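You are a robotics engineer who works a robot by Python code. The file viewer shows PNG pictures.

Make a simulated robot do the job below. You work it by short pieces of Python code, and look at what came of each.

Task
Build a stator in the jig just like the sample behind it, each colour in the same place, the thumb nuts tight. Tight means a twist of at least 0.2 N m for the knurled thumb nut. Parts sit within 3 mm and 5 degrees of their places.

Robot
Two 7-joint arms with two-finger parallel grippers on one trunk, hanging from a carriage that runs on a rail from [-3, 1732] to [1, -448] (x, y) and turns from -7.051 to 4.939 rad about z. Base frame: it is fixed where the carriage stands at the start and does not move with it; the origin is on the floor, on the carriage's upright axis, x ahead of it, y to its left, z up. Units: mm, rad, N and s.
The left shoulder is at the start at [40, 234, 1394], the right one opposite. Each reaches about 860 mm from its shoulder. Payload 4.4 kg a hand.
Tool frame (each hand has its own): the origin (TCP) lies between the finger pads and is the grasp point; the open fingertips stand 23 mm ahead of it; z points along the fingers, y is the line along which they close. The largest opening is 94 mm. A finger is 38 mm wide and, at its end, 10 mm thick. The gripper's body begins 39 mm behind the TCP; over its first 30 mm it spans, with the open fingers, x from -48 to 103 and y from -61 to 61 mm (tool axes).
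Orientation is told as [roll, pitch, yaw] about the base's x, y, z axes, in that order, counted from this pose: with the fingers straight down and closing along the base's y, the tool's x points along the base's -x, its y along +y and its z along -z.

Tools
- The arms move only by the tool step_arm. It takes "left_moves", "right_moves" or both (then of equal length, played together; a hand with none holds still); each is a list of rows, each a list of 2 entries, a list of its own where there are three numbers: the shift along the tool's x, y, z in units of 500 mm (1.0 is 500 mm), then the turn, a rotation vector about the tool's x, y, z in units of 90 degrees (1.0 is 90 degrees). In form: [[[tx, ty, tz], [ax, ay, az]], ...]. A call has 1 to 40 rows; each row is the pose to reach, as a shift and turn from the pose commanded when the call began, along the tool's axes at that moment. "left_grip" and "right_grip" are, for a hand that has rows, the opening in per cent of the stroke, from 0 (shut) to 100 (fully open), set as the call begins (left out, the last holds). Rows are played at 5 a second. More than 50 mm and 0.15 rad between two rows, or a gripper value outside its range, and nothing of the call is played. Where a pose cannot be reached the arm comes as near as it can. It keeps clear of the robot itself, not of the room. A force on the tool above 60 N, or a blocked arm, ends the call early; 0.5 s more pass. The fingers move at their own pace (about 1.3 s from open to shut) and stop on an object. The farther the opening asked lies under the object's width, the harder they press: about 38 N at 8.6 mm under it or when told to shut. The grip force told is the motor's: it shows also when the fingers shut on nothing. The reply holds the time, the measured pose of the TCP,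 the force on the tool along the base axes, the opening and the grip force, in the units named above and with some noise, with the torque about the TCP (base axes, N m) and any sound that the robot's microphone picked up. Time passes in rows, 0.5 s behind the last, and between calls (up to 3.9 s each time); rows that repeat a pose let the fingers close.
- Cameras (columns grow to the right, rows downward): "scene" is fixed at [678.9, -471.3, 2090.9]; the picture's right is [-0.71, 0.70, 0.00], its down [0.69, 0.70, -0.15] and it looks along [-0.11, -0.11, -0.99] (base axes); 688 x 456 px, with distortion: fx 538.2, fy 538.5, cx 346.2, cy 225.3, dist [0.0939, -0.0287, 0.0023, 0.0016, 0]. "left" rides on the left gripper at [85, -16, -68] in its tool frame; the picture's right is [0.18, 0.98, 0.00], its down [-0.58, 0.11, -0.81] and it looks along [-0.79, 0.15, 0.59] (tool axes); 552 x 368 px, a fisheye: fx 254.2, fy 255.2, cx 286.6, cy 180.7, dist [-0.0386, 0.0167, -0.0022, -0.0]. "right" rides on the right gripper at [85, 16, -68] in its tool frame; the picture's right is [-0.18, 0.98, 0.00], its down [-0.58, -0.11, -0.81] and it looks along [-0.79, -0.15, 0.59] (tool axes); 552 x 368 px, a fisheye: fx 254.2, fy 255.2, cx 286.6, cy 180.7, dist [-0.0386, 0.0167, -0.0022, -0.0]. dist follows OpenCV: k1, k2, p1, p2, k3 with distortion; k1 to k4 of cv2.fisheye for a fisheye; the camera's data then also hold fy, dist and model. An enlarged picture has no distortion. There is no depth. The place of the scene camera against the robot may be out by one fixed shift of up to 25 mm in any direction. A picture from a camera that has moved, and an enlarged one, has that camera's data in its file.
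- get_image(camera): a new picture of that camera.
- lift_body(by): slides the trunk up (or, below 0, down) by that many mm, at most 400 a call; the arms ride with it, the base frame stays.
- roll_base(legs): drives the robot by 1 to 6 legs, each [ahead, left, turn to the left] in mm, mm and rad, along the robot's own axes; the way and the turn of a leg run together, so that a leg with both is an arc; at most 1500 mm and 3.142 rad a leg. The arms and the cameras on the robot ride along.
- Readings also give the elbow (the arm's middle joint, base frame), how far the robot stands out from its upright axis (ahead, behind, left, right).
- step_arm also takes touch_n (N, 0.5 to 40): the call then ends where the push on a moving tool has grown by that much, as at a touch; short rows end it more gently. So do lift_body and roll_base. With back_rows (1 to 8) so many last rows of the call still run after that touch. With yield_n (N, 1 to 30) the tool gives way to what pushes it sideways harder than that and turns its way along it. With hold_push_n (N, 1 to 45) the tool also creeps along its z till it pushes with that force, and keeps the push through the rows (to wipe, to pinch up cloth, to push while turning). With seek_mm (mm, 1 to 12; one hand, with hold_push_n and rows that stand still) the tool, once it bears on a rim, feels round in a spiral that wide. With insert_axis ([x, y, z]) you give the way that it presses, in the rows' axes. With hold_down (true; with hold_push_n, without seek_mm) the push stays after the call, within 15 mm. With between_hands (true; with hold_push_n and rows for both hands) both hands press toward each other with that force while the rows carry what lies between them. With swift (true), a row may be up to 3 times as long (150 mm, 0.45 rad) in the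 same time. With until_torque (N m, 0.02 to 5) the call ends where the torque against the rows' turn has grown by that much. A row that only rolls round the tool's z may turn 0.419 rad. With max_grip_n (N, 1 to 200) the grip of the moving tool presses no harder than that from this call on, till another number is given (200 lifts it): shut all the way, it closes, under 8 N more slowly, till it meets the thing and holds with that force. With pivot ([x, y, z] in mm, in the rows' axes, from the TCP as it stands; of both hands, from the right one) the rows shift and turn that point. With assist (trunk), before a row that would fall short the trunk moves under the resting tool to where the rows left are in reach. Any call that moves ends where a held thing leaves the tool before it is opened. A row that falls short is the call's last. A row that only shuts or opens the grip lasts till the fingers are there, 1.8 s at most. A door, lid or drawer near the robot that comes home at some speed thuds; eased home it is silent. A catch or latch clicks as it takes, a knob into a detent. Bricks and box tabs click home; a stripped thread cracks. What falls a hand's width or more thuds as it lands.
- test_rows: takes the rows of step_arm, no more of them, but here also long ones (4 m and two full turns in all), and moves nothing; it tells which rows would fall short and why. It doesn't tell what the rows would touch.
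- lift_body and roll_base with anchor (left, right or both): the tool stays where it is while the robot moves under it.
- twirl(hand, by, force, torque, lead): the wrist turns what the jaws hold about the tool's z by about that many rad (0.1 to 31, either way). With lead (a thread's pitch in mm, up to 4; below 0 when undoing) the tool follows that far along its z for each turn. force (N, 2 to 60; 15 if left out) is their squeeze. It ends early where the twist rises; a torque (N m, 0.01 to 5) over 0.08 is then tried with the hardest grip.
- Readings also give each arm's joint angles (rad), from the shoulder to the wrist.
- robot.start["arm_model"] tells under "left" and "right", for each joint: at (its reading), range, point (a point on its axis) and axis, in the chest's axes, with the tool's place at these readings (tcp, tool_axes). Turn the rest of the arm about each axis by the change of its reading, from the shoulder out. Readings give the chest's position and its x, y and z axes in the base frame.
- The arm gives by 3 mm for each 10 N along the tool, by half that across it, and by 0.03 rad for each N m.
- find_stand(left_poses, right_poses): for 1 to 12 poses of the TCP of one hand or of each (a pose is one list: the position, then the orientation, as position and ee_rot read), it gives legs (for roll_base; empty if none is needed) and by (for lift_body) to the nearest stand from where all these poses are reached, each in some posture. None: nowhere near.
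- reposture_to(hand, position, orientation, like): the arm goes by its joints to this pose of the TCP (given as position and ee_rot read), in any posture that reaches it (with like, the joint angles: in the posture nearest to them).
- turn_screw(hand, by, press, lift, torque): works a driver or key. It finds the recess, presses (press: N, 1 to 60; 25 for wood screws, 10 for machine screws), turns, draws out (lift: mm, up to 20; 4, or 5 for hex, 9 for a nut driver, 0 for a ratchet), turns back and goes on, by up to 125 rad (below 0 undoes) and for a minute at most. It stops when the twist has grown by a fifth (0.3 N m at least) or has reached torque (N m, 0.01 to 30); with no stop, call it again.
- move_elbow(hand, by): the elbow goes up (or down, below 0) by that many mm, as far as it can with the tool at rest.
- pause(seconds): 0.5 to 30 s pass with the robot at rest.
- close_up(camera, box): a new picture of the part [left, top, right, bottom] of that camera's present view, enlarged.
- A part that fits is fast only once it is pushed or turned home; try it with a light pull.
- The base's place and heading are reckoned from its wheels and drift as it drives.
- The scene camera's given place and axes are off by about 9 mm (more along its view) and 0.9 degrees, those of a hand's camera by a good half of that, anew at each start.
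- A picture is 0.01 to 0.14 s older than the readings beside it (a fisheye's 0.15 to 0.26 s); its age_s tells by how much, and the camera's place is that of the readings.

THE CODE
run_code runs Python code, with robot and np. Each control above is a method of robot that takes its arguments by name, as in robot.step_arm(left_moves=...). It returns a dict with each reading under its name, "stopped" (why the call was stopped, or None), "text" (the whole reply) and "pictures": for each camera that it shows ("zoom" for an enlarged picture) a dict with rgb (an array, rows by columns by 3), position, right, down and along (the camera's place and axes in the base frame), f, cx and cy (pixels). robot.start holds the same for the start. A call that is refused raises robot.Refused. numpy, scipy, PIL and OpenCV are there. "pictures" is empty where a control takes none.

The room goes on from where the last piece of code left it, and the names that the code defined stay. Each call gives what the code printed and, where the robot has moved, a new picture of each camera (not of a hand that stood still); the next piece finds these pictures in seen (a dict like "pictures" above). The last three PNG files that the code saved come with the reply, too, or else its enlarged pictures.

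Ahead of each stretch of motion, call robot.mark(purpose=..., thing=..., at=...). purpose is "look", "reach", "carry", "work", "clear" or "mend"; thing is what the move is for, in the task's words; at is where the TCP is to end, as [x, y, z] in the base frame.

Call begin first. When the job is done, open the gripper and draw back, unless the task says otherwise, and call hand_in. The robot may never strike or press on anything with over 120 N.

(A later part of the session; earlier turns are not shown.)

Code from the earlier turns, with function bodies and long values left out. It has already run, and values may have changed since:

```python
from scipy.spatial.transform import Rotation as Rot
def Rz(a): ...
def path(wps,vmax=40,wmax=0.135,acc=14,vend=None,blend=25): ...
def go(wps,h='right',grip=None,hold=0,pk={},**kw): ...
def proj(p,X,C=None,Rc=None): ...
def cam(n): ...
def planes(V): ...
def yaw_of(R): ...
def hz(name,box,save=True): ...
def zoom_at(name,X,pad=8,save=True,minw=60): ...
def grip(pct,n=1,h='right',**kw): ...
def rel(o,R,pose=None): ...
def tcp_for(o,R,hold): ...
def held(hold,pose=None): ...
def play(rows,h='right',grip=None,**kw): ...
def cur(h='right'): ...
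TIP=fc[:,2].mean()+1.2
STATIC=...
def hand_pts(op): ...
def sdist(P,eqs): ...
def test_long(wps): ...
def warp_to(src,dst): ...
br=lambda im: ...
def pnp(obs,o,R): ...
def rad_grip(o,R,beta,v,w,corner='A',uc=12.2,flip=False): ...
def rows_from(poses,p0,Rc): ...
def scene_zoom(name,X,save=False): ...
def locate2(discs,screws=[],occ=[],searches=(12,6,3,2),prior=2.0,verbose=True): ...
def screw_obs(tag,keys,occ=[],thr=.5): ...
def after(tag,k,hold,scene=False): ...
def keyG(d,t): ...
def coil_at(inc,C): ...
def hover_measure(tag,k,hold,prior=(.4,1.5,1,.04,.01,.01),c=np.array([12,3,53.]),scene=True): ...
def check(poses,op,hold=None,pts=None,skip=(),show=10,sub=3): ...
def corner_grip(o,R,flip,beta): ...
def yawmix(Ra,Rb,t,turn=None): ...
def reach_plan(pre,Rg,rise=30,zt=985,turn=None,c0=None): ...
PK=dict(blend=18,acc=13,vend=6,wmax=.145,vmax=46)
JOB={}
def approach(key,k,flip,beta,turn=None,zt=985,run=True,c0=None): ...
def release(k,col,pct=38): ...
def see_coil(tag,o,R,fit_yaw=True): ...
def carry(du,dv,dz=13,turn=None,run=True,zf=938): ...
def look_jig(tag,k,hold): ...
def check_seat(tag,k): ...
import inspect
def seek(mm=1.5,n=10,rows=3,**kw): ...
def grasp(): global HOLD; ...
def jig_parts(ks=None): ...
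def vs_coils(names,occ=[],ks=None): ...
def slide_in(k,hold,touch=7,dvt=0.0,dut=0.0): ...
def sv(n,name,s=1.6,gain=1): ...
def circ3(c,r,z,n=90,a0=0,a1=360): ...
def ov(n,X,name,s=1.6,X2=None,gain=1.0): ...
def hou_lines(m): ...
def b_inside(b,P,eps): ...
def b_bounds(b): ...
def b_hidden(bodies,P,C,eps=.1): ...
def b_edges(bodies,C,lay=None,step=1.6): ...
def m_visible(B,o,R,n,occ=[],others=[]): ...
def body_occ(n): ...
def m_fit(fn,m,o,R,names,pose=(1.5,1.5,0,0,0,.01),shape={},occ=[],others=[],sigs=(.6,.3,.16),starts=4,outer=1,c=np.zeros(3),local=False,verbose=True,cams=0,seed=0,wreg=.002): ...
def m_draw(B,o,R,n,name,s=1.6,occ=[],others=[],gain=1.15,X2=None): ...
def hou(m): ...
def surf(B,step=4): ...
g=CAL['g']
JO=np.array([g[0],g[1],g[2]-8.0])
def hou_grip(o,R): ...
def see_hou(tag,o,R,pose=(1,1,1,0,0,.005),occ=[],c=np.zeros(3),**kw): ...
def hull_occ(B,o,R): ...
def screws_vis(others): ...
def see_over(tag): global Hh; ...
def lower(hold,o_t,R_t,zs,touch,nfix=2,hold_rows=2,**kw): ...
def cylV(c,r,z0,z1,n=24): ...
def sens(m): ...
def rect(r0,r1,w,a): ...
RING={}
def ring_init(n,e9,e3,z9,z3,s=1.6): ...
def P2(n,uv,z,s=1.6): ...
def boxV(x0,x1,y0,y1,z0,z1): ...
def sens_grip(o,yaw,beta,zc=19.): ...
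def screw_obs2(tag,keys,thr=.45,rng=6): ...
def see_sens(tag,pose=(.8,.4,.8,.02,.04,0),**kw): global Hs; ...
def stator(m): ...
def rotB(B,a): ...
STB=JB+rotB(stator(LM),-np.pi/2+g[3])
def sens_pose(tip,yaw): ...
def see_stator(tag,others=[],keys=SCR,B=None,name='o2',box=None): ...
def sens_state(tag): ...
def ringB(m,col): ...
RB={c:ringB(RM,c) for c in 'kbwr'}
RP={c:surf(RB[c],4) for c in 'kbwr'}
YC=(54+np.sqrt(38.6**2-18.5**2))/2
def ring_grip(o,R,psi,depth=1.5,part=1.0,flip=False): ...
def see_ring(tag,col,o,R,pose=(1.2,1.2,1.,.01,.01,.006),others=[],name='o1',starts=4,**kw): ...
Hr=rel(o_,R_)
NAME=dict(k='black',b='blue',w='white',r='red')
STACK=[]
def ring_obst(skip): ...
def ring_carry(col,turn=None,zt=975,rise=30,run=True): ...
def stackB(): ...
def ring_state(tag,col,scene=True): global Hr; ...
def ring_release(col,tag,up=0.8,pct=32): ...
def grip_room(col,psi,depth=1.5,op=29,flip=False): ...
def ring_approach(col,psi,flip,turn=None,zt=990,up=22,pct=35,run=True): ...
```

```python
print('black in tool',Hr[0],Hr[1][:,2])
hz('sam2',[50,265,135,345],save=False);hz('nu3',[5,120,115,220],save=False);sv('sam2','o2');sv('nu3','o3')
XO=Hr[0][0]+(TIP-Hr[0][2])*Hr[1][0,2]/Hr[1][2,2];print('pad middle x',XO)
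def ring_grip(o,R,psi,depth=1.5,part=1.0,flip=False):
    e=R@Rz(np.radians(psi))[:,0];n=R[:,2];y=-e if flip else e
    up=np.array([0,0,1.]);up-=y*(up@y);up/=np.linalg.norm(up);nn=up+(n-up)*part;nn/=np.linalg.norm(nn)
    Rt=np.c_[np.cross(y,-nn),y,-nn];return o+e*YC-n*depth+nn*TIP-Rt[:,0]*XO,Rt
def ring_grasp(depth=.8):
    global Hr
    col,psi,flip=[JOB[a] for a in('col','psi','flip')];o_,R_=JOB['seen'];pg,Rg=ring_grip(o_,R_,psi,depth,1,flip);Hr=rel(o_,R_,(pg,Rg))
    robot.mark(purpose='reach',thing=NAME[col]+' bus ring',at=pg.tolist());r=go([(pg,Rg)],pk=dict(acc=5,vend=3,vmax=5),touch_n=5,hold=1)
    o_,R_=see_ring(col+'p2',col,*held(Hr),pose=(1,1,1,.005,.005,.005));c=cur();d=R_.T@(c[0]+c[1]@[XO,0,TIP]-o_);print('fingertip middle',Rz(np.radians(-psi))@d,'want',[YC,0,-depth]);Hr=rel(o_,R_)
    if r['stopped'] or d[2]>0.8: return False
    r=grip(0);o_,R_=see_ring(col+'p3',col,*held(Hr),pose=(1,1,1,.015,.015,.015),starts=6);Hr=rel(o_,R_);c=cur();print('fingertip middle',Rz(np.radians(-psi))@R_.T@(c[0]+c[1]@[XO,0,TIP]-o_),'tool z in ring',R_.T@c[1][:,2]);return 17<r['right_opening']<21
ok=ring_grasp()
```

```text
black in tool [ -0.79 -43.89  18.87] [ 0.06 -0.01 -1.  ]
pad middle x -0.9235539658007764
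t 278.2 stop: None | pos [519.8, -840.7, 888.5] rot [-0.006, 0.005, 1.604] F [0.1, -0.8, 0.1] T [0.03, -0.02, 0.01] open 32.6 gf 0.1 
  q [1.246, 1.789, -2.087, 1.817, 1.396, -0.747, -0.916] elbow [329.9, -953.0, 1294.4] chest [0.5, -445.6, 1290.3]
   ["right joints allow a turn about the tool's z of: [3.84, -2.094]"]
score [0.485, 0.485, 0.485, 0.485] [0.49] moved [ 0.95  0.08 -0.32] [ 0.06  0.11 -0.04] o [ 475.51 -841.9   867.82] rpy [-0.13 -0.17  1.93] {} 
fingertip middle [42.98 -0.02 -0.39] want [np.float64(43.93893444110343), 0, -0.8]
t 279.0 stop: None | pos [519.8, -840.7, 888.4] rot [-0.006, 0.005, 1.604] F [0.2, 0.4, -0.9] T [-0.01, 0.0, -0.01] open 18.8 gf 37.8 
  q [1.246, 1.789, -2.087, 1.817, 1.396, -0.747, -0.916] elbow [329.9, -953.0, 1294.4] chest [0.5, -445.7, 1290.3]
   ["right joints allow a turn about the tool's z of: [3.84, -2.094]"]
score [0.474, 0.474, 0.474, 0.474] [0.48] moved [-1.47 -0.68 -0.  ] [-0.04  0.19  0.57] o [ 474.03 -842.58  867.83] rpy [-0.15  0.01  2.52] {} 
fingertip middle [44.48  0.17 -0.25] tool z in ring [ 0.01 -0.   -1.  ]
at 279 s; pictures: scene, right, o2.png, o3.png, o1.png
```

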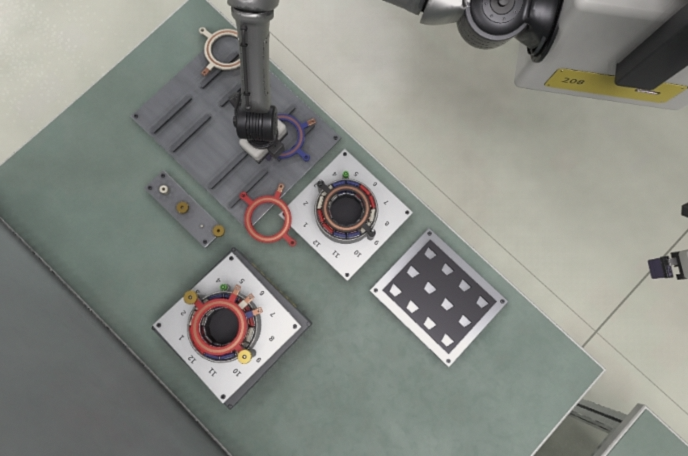

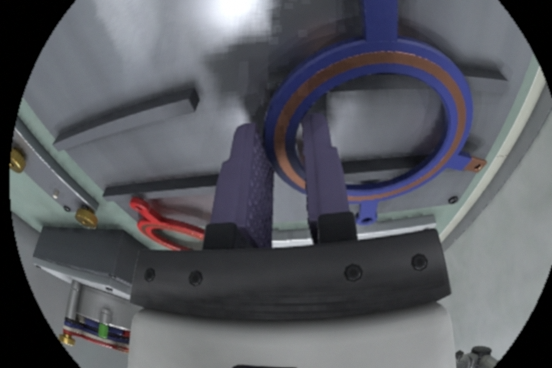

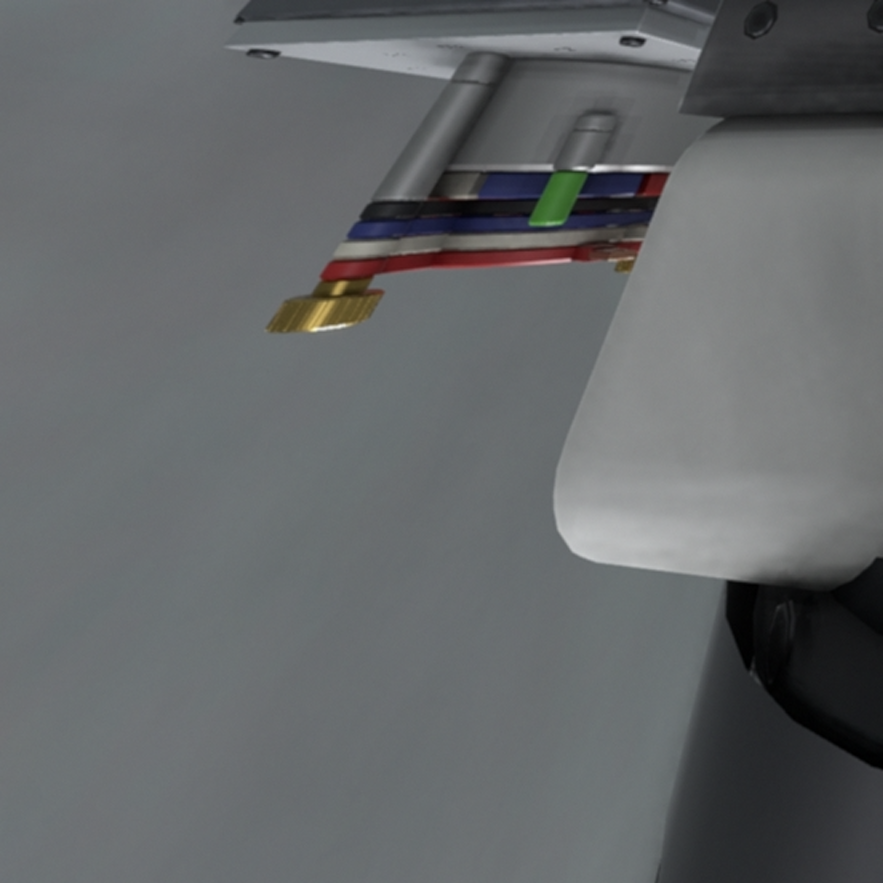

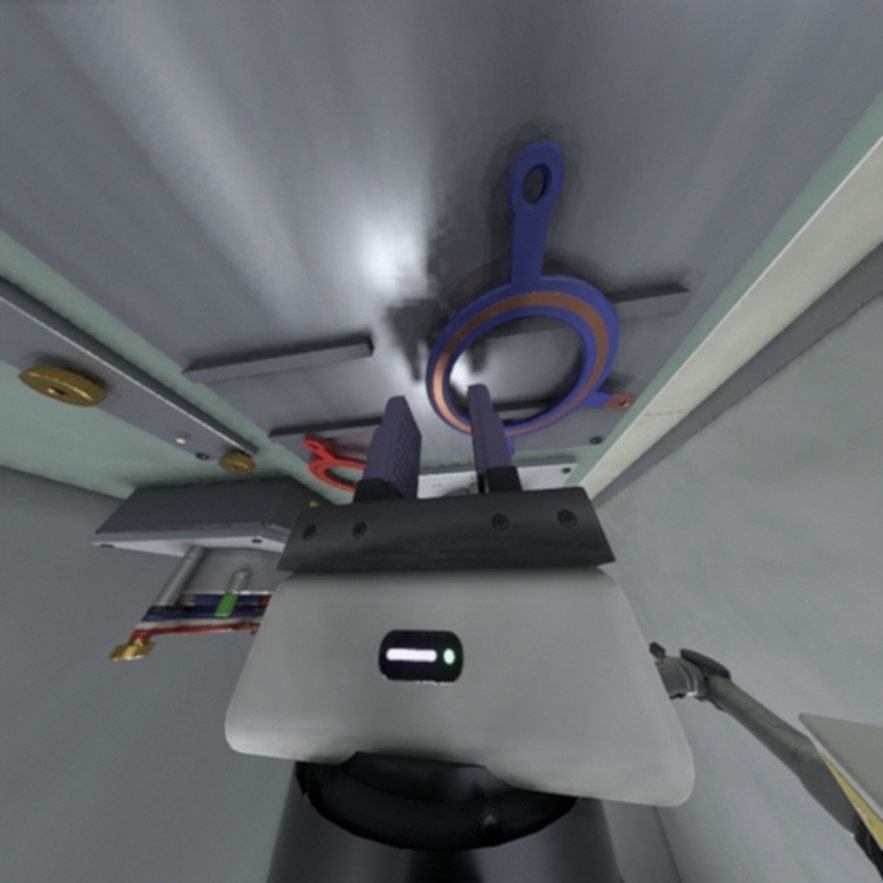

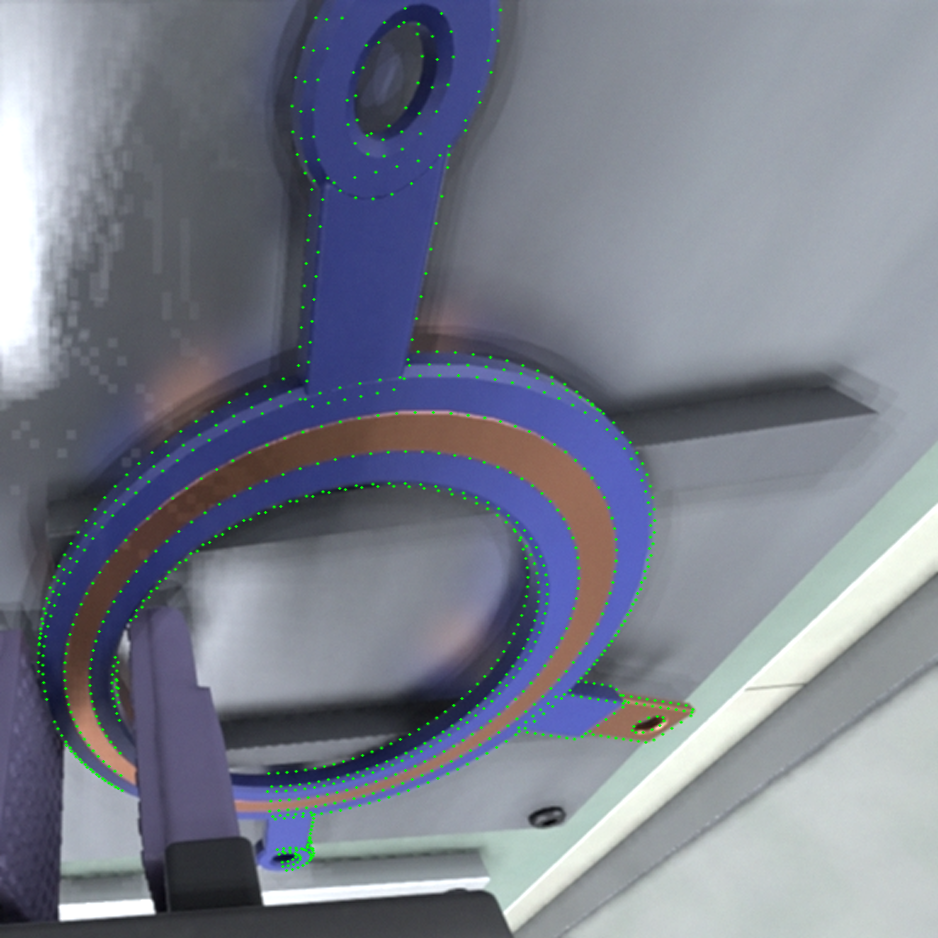

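```python
if ring_carry('b',zt=976,rise=45):
    oj,Rt=ring_state('bq1','b')
```

```text
clear: {'load/stud3': '6.9@11.0', 'load/stud9': '6.9@11.0'} of 11
every row is in reach
t 282.1 stop: None | pos [546.8, -607.9, 986.1] rot [0.0, -0.001, 1.565] F [-0.7, 0.5, -1.2] T [-0.01, -0.02, -0.03] open 18.7 gf 37.7 
  q [1.279, 1.48, -1.712, 2.091, 1.323, -1.211, -0.302] elbow [423.0, -884.2, 1268.5] chest [1.2, -445.0, 1291.2]
   ["right joints allow a turn about the tool's z of: [3.316, -2.618]"]
  j78 score 0.72 shift mm [0.42 1.08]
station [ 0.26 -0.66 -0.86 -0.11 -0.1   0.05] +- [0.7  0.99 0.97] n [] 1 med 0.02
score [0.553, 0.553, 0.553] [0.55] moved [-0.04  0.06  0.02] [ 0.01 -0.02 -0.03] o [ 502.67 -607.26  963.75] rpy [ 0.2   0.3  -0.07] {} 
score [0.579, 0.579, 0.579, 0.578] [0.58] moved [ 0.17 -0.67 -0.35] [0.   0.   0.01] o [ 501.25 -607.42  862.71] rpy [0.   0.   0.01] {} 
ring vs jig [  1.42   0.16 101.04] deg [ 0.2   0.3  -0.11] ear9 [  1.57   0.16 101.31] ear3 [  1.26   0.16 100.77]
score [0.633, 0.633] [0.63] moved [0.48 0.05 0.  ] [ 0.    0.   -0.03] o [ 502.97 -606.54  964.1 ] rpy [ 0.2   0.3  -0.11] {} 
scene: ear9 [  2.09   0.2  101.31] ear3 [  1.7    0.21 100.77]
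at 282 s; pictures: scene, right, o1.png, o2.png, o3.png
```

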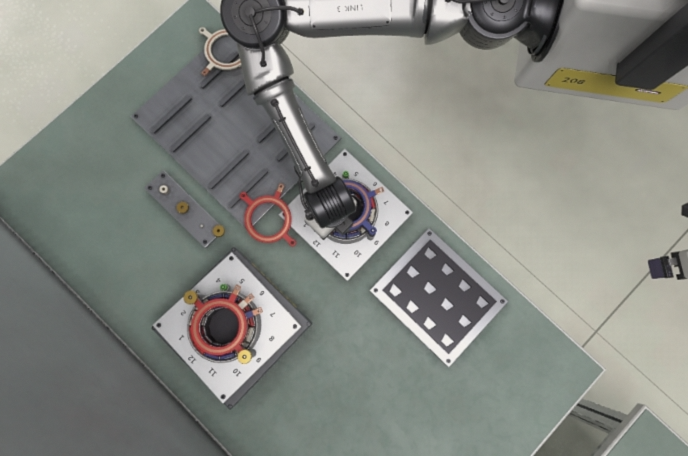

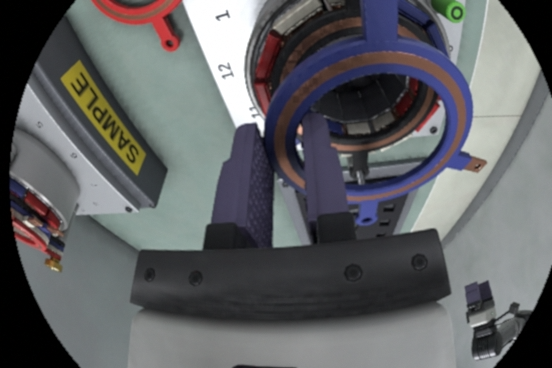

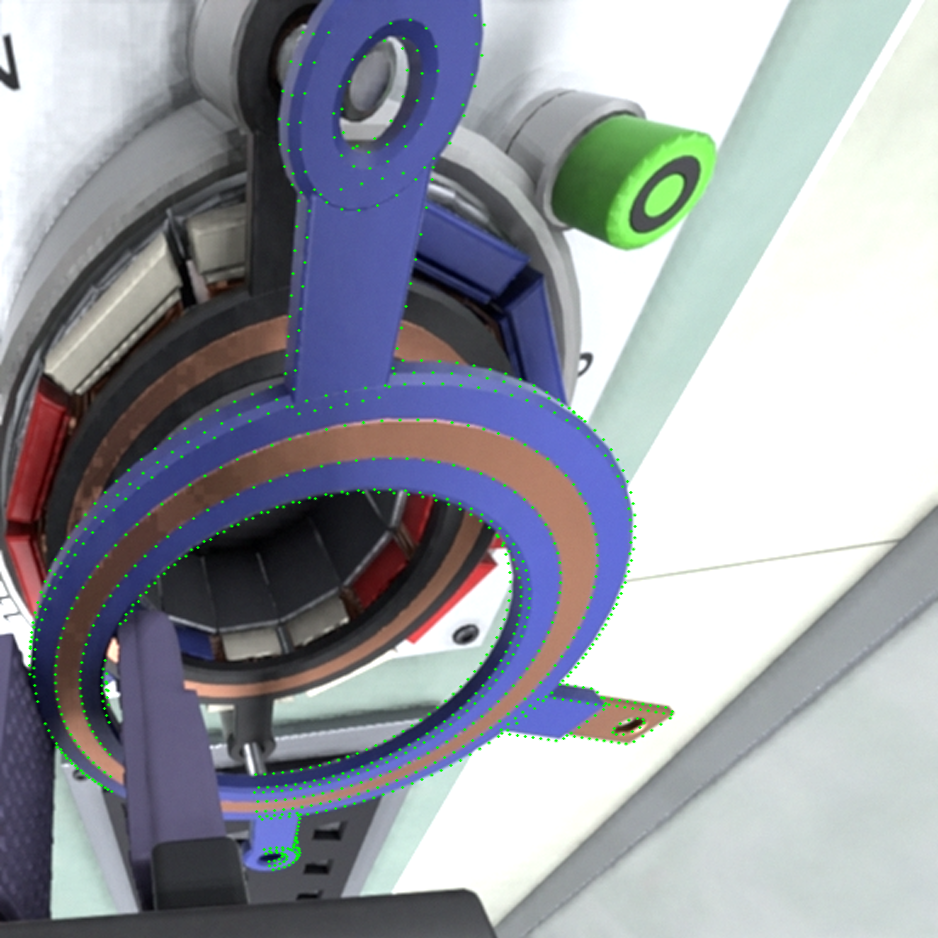

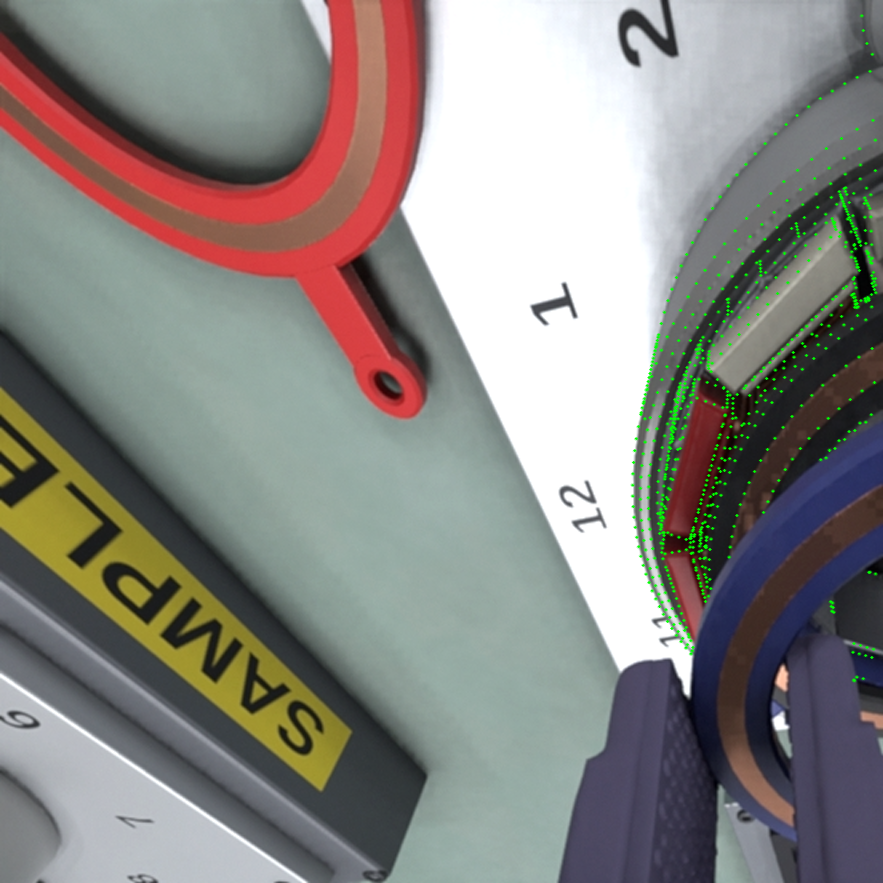

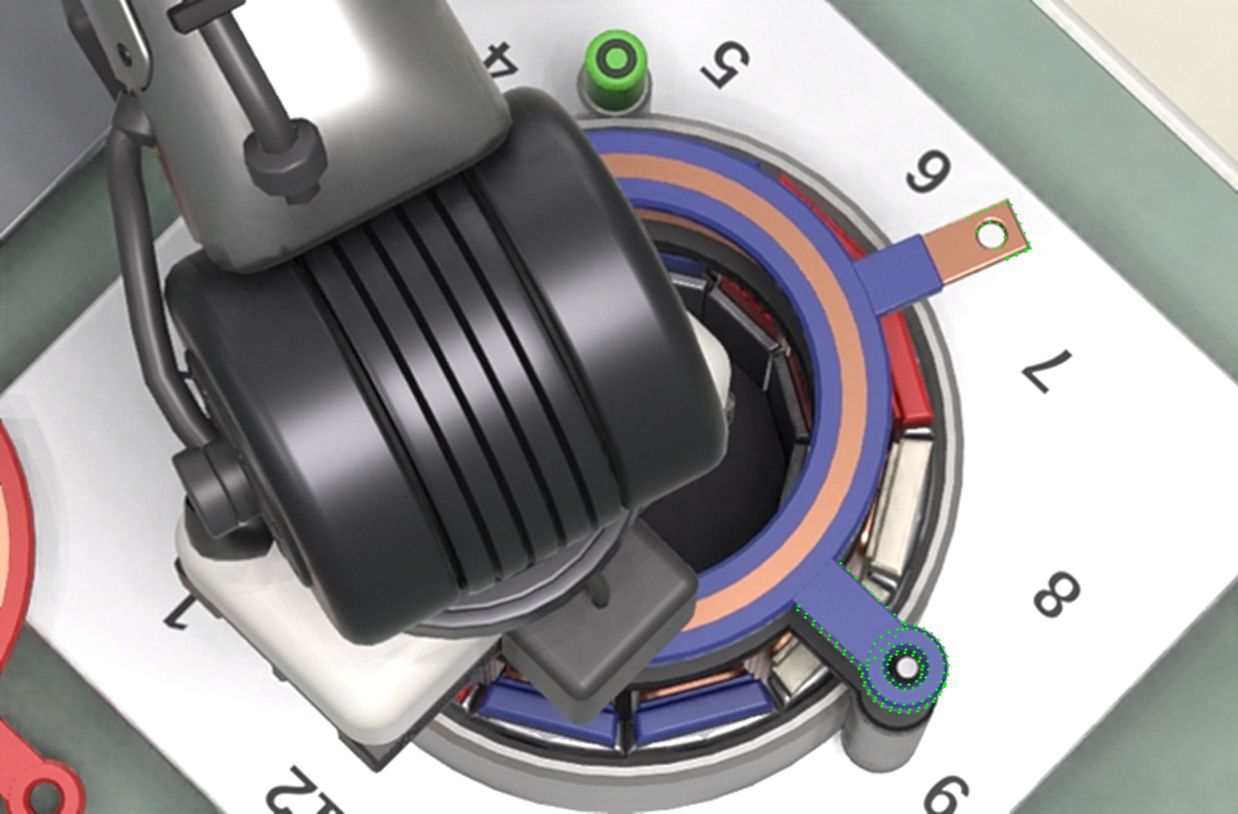

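```python
def stator_zoom(tag):
    X=np.vstack([circ3(JO,66,JO[2]+58,24),circ3(JO,72,JO[2]+20,24)]);p=cam(robot.get_image(camera='right')['pictures']['right']);u=proj(p,X);ok=(u[:,1]>15)&(u[:,1]<245)&(u[:,0]>40)&(u[:,0]<510);zoom_at(tag,X[ok],pad=8,save=False)
src=inspect.getsource(ring_state).replace("hz(tag+'c',[105,0,330,185],save=False)","stator_zoom(tag+'c')");exec(src)
src=inspect.getsource(ring_release).replace("hz(tag+'c',[105,0,330,225],save=False)","stator_zoom(tag+'c')");exec(src)
def ring_lower(col,off):
    z=59.3+5*len(STACK);robot.mark(purpose='carry',thing=NAME[col]+' bus ring down the studs',at=tcp_for(oj+[0,0,z],Rt,Hr)[0].tolist());z0=held(Hr)[0][2]-oj[2]
    zs=[z0-.7,min(z0-2,99),97,95,93,90.5];n=int(np.ceil((90.5-z-3.5)/5));zs+=list(np.linspace(90.5,z+3.5,n+1)[1:])+[z+1.5,z+.3]
    return lower(Hr,oj+np.r_[off,0],Rt,zs,5,hold_rows=1)
ring_lower('b',[-.2,0]);oj,Rt=ring_state('bq2','b',scene=False)
```

```text
t 285.1 stop: None | pos [546.3, -606.6, 949.8] rot [-0.003, 0.002, 1.565] F [0.3, 0.7, 1.9] T [0.02, 0.03, 0.03] open 18.7 gf 37.7 
  q [1.211, 1.44, -1.744, 2.051, 1.258, -1.134, -0.276] elbow [434.3, -877.7, 1261.4] chest [1.3, -445.0, 1291.3]
   ["right joints allow a turn about the tool's z of: [3.142, -2.618]"]
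  tray7 score 0.67 shift mm [0.2 0.5]
  tray10 score 0.74 shift mm [ 0.38 -0.13]
station [ 0.33 -0.44  0.13 -0.01 -1.51  0.87] +- [0.28 0.33 0.29] n [] 2 med 0.05
score [0.524, 0.524, 0.524] [0.52] moved [-0.05  0.03 -0.03] [ 0.15 -0.02  0.01] o [ 501.07 -607.41  928.18] rpy [ 0.01 -0.12  0.07] {} 
score [0.505, 0.505, 0.505, 0.505] [0.51] moved [ 0.11 -0.96  0.26] [ 0.    0.   -0.01] o [ 501.19 -607.71  863.32] rpy [ 0.    0.   -0.01] {} 
ring vs jig [-0.11  0.3  64.86] deg [ 0.01 -0.12  0.04] ear9 [-0.18  0.3  64.87] ear3 [-0.05  0.3  64.84]
at 285 s; pictures: scene, right, o1.png, o2.png
```

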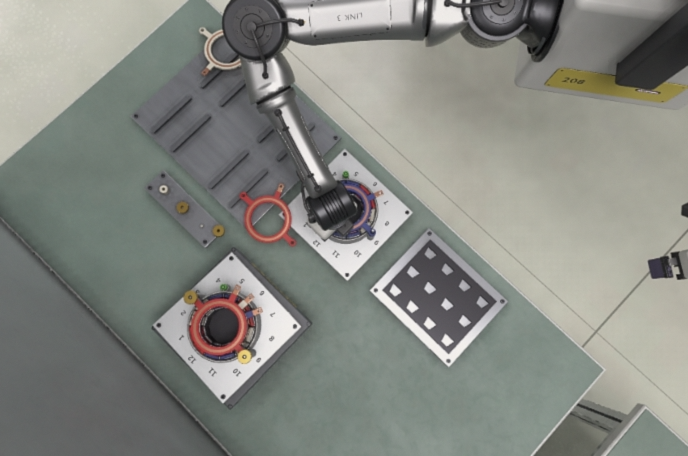

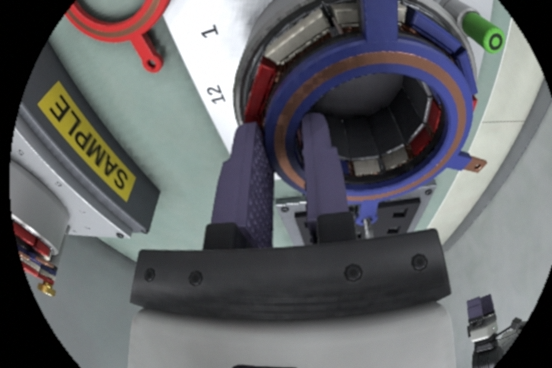

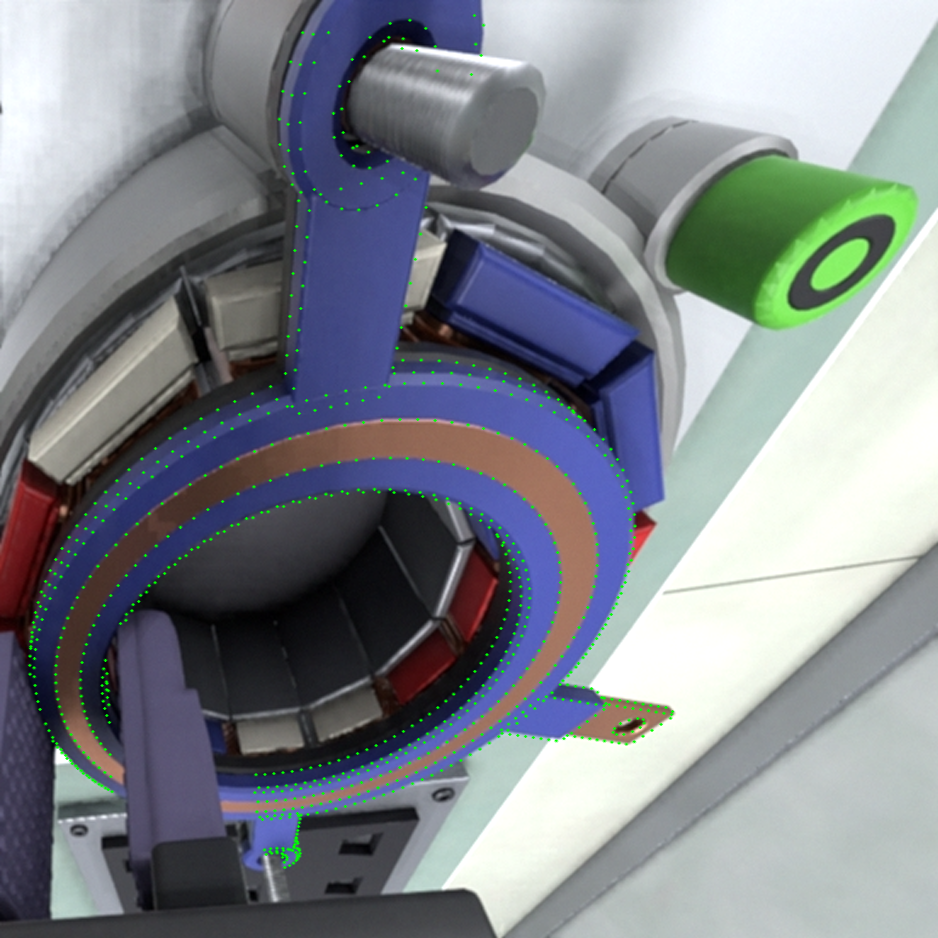

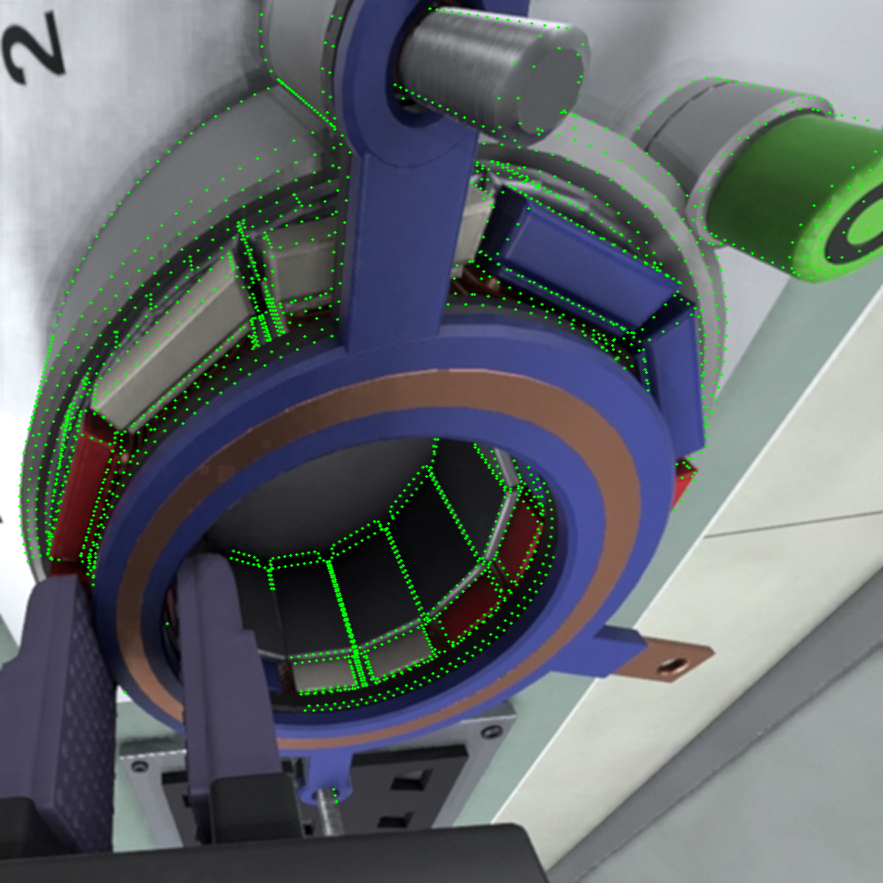

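```python
ring_release('b','br1',up=.3)
o,R=RING['w'];o,R,_=m_fit(lambda m:RB['w'],{},o,R,['a8','bl2'],pose=(1.5,1.5,2,.015,.015,.005),starts=6,wreg=.001,cams=.6);m_draw(RB['w'],o+m_fit.dc[1],R,'bl2','o2');RING['w']=(o,R)
JOB['turn2']=175
ring_approach('w',140,False,turn=-215+0,run=False)
JOB['turn2']=-175
ring_approach('w',140,False,turn=145,run=False)
JOB['turn2']=175
ring_approach('w',0,True,turn=-175,run=False)
```

```text
t 286.5 stop: None | pos [546.3, -606.6, 949.8] rot [-0.003, 0.002, 1.565] F [0.7, -0.7, 0.8] T [-0.03, 0.0, -0.04] open 30.0 gf 0.0 
  q [1.211, 1.44, -1.744, 2.051, 1.258, -1.134, -0.276] elbow [434.3, -877.7, 1261.4] chest [1.2, -445.0, 1291.2]
   ["right joints allow a turn about the tool's z of: [3.142, -2.618]"]
  tray7 score 0.67 shift mm [0.07 0.37]
  tray10 score 0.73 shift mm [ 0.31 -0.1 ]
station [ 0.24 -0.46  0.17 -0.   -1.08  0.63] +- [0.28 0.33 0.29] n [] 2 med 0.05
score [0.509, 0.509, 0.509, 0.509] [0.51] moved [-0.03 -0.92  0.14] [ 0.    0.   -0.02] o [ 501.05 -607.67  863.2 ] rpy [ 0.    0.   -0.02] {} 
score [0.527, 0.527, 0.527, 0.527] [0.53] moved [-0.13  0.19  1.36] [ 0.02 -0.17  0.05] o [ 500.92 -607.48  928.2 ] rpy [ 0.02 -0.17  0.03] {} 
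seat [-0.13  0.19 65.01] nominal z 63.65 deg [ 0.02 -0.17  0.05]
score [0.657, 0.657, 0.656, 0.655] [0.67 0.66] moved [-0.5  -1.75 -2.43] [0.02 0.33 0.03] o [  412.5  -1087.84   862.21] rpy [  -3.27    5.13 -174.33] {} [[-0.11, -0.08, 0.04], [0.05, -0.13, 0.01]]
[  447.69 -1113.09   883.03] [   1.84    5.8  -124.09] -> [ 466.81 -579.23  951.14] [ 0.    0.   50.04]
clear: {'finger/stud3': '10.6@4.7'} of 30
every row is in reach
every row is in reach
[  447.69 -1113.09   883.03] [   1.84    5.8  -124.09] -> [ 466.81 -579.23  951.14] [ 0.    0.   50.04]
clear: {'finger/stud3': '10.5@3.0'} of 23
right hand would fall short: row 16, 17, 18, 19, 20, 21, 22, 23, 24, 25 (row 16: joint 7 at its end (1 is at the shoulder); short by 16.0 mm and 0.105 rad; another posture of the arm reaches the last pose; with assist the robot looks for a place from which the rows are in reach)
right hand would fall short: row 4, 5, 6, 7, 8, 9 (row 4: joint 7 at its end (1 is at the shoulder); short by 67.0 mm and 0.454 rad; another posture of the arm reaches the last pose; with assist the robot looks for a place from which the rows are in reach)
[  367.24 -1092.53   877.65] [  5.14   3.26 -84.04] -> [ 545.02 -607.65  951.14] [ 0.    0.   90.04]
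clear: {'finger/stud3': '10.8@3.3'} of 26
every row is in reach
every row is in reach
at 287 s; pictures: scene, right, o1.png, o2.png
```

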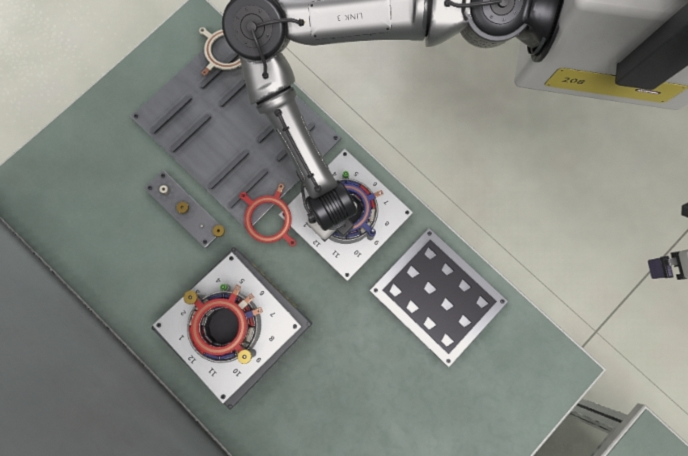

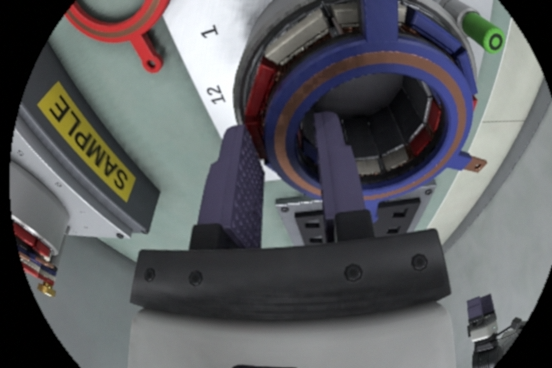

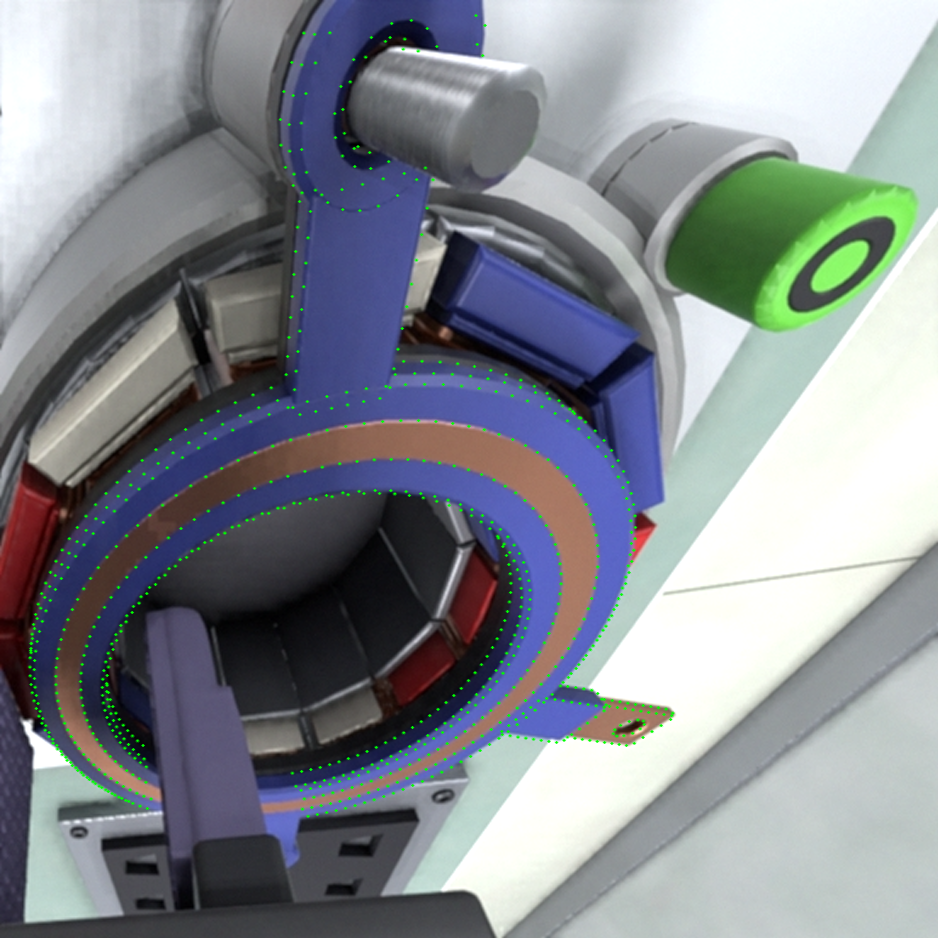

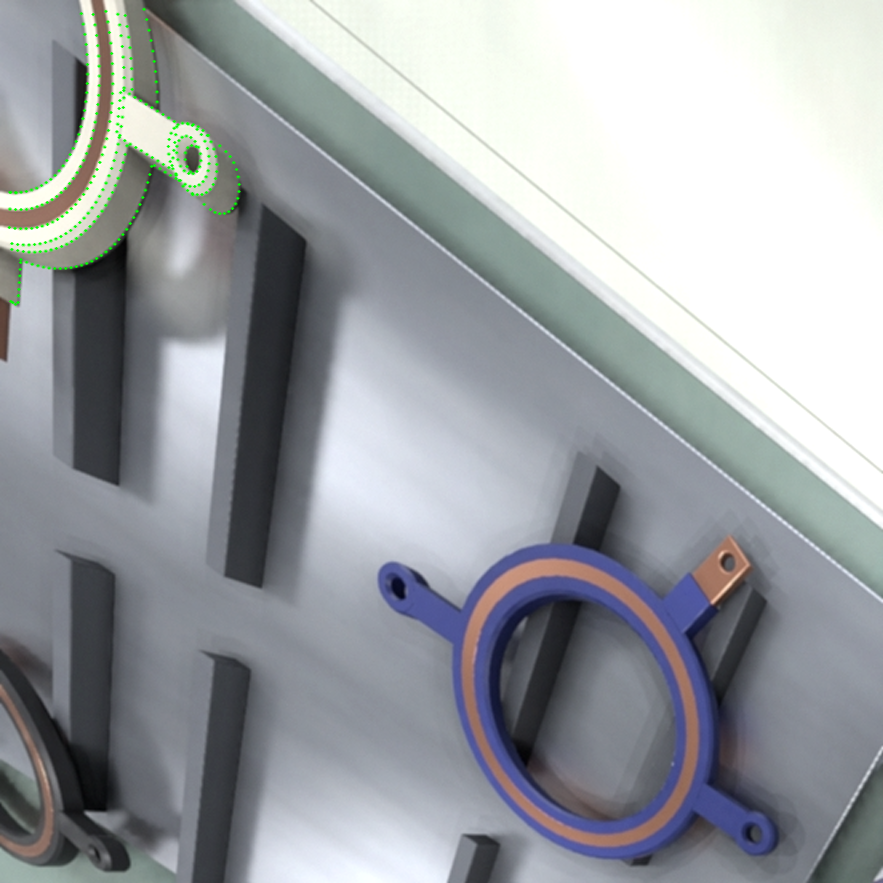

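```python
ring_obst(None)
for psi in (0,10,350,120,130,140,150,156,204,210,240,245,295,300): print(psi,grip_room('w',psi,depth=.8,op=30))
o,R=RING['w'];P=RP['w']@R.T+o
for k in('ringplate','rib30','rs2','table'): print(k,sdist(P,[planes(STATIC[k])]))
JOB['turn2']=174
ring_approach('w',148,True,run=False)
```

```text
0 [(-0.3, 'ringplate'), (2.4, 'table'), (3.2, 'rs2')]
10 [(-0.2, 'ringplate'), (1.0, 'rs2'), (2.1, 'table')]
350 [(-0.2, 'ringplate'), (2.8, 'table'), (7.1, 'rib30')]
120 [(1.6, 'ringplate'), (7.6, 'table'), (8.7, 'Rw2')]
130 [(2.0, 'ringplate'), (8.2, 'table'), (16.9, 'Rw6')]
140 [(2.4, 'ringplate'), (8.6, 'table'), (13.5, 'rib30')]
150 [(2.8, 'ringplate'), (5.4, 'Rw6'), (6.1, 'Rw7')]
156 [(-1.1, 'Rw6'), (1.2, 'Rw7'), (3.1, 'ringplate')]
204 [(-3.6, 'rib30'), (2.4, 'Rw6'), (4.1, 'Rw7')]
210 [(-3.8, 'rib30'), (5.4, 'ringplate'), (8.7, 'Rw6')]
240 [(-4.1, 'rib30'), (4.3, 'ringplate'), (5.4, 'Rw4')]
245 [(-3.9, 'rib30'), (-0.0, 'Rw4'), (4.0, 'ringplate')]
295 [(-4.2, 'rib30'), (1.6, 'ringplate'), (3.5, 'Rw4')]
300 [(-4.0, 'rib30'), (1.4, 'ringplate'), (7.6, 'table')]
ringplate -0.7565119218394329
rib30 -1.008322043915996
rs2 -2.674207976685693
table 4.786405396505302
[  449.83 -1109.4    883.45] [-2.63 -5.49 63.94] -> [ 464.29 -582.7   951.14] [   0.      0.   -121.96]
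clear: {'finger/stud3': '10.4@1.7'} of 15
every row is in reach
every row is in reach
at 287 s; pictures: scene
```

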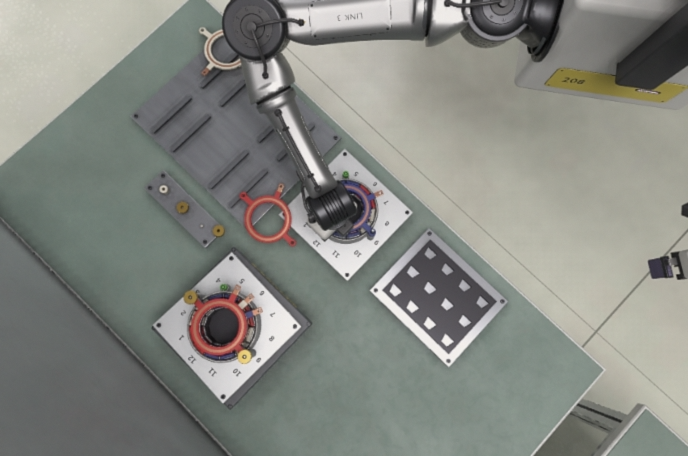

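```python
RING['w']=(RING['w'][0]+[0,0,1.],RING['w'][1])
ring_approach('w',133,True,up=24)
```

```text
[  443.32 -1118.77   883.29] [-1.12 -5.98 48.88] -> [ 471.77 -574.    951.14] [   0.      0.   -136.96]
clear: {'finger/stud3': '10.5@1.7'} of 16
every row is in reach
every row is in reach
t 290.6 stop: None | pos [440.4, -1120.7, 908.8] rot [-0.021, -0.106, 0.854] F [-0.5, -1.0, 0.8] T [0.02, 0.0, -0.02] open 32.9 gf 0.0 
  q [1.691, 2.176, -2.292, 1.178, 1.881, -0.927, -1.351] elbow [192.4, -987.4, 1246.4] chest [0.9, -444.4, 1292.0]
   ["right joints allow a turn about the tool's z of: [4.712, -1.571]"]
  j45 score 0.72 shift mm [-0.18  1.41]
  ringplate score 0.67 shift mm [-0.75  0.81]
station [-0.93  0.57 -0.62 -1.22  0.48 -0.67] +- [0.43 1.4  0.55] n [] 2 med 0.16
score [0.584, 0.584, 0.584, 0.584] [0.59] moved [-0.18  1.77  1.  ] [ 0.03  0.13 -0.15] o [  412.33 -1086.07   864.21] rpy [  -3.32    5.01 -174.49] {}
at 291 s; pictures: scene, right, o1.png
```

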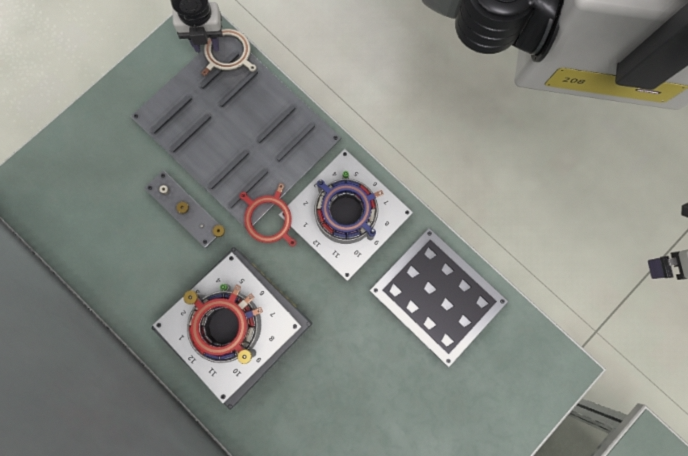

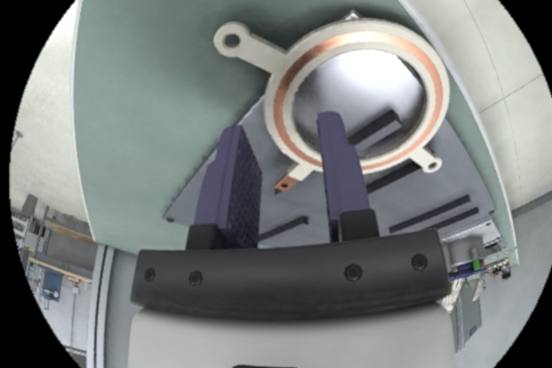

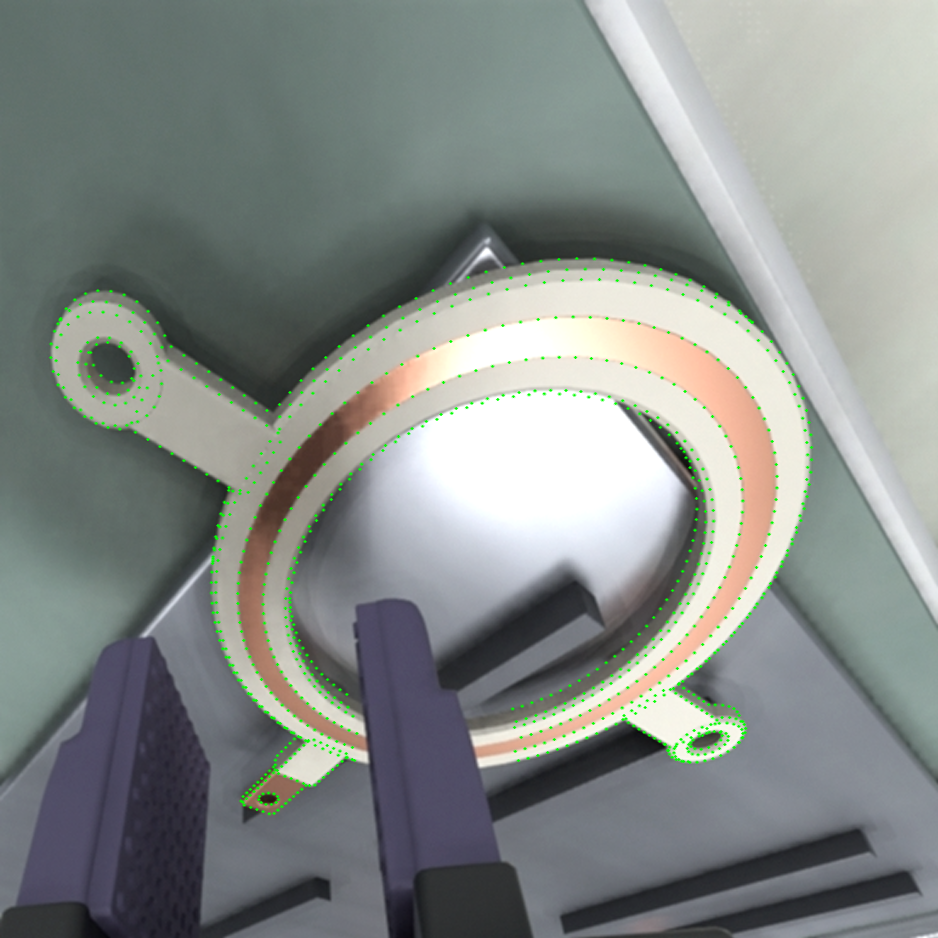

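```python
ok=ring_grasp(depth=.6);print(ok)
```

```text
t 292.3 stop: None | pos [443.7, -1118.7, 884.4] rot [-0.023, -0.104, 0.854] F [1.1, 0.1, -0.2] T [-0.03, 0.01, -0.02] open 32.9 gf 0.1 
  q [1.782, 2.157, -2.384, 1.117, 1.881, -0.904, -1.374] elbow [200.8, -982.3, 1228.5] chest [1.0, -444.4, 1291.9]
   ["right joints allow a turn about the tool's z of: [4.712, -1.571]"]
score [0.596, 0.596, 0.596, 0.596] [0.6] moved [ 0.2   0.85 -0.34] [ 0.19  0.24 -0.13] o [  413.06 -1086.34   864.57] rpy [  -3.46    5.17 -174.53] {} 
fingertip middle [44.36 -0.61  0.03] want [np.float64(43.93893444110343), 0, -0.6]
t 293.3 stop: None | pos [443.8, -1118.6, 884.4] rot [-0.014, -0.104, 0.851] F [0.6, -0.1, -0.2] T [-0.02, -0.01, -0.01] open 18.8 gf 37.8 
  q [1.787, 2.154, -2.388, 1.11, 1.887, -0.916, -1.379] elbow [203.7, -981.5, 1226.8] chest [0.9, -444.3, 1291.9]
   ["right joints allow a turn about the tool's z of: [4.712, -1.571]"]
score [0.592, 0.592, 0.592, 0.592] [0.6] moved [-1.12 -1.27  0.24] [-0.28 -0.33  1.75] o [  411.73 -1087.86   864.54] rpy [  -3.48    5.05 -172.85] {} 
fingertip middle [44.37 -0.33 -0.58] tool z in ring [-0.  0. -1.]
True
at 293 s; pictures: scene, right, o1.png
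```

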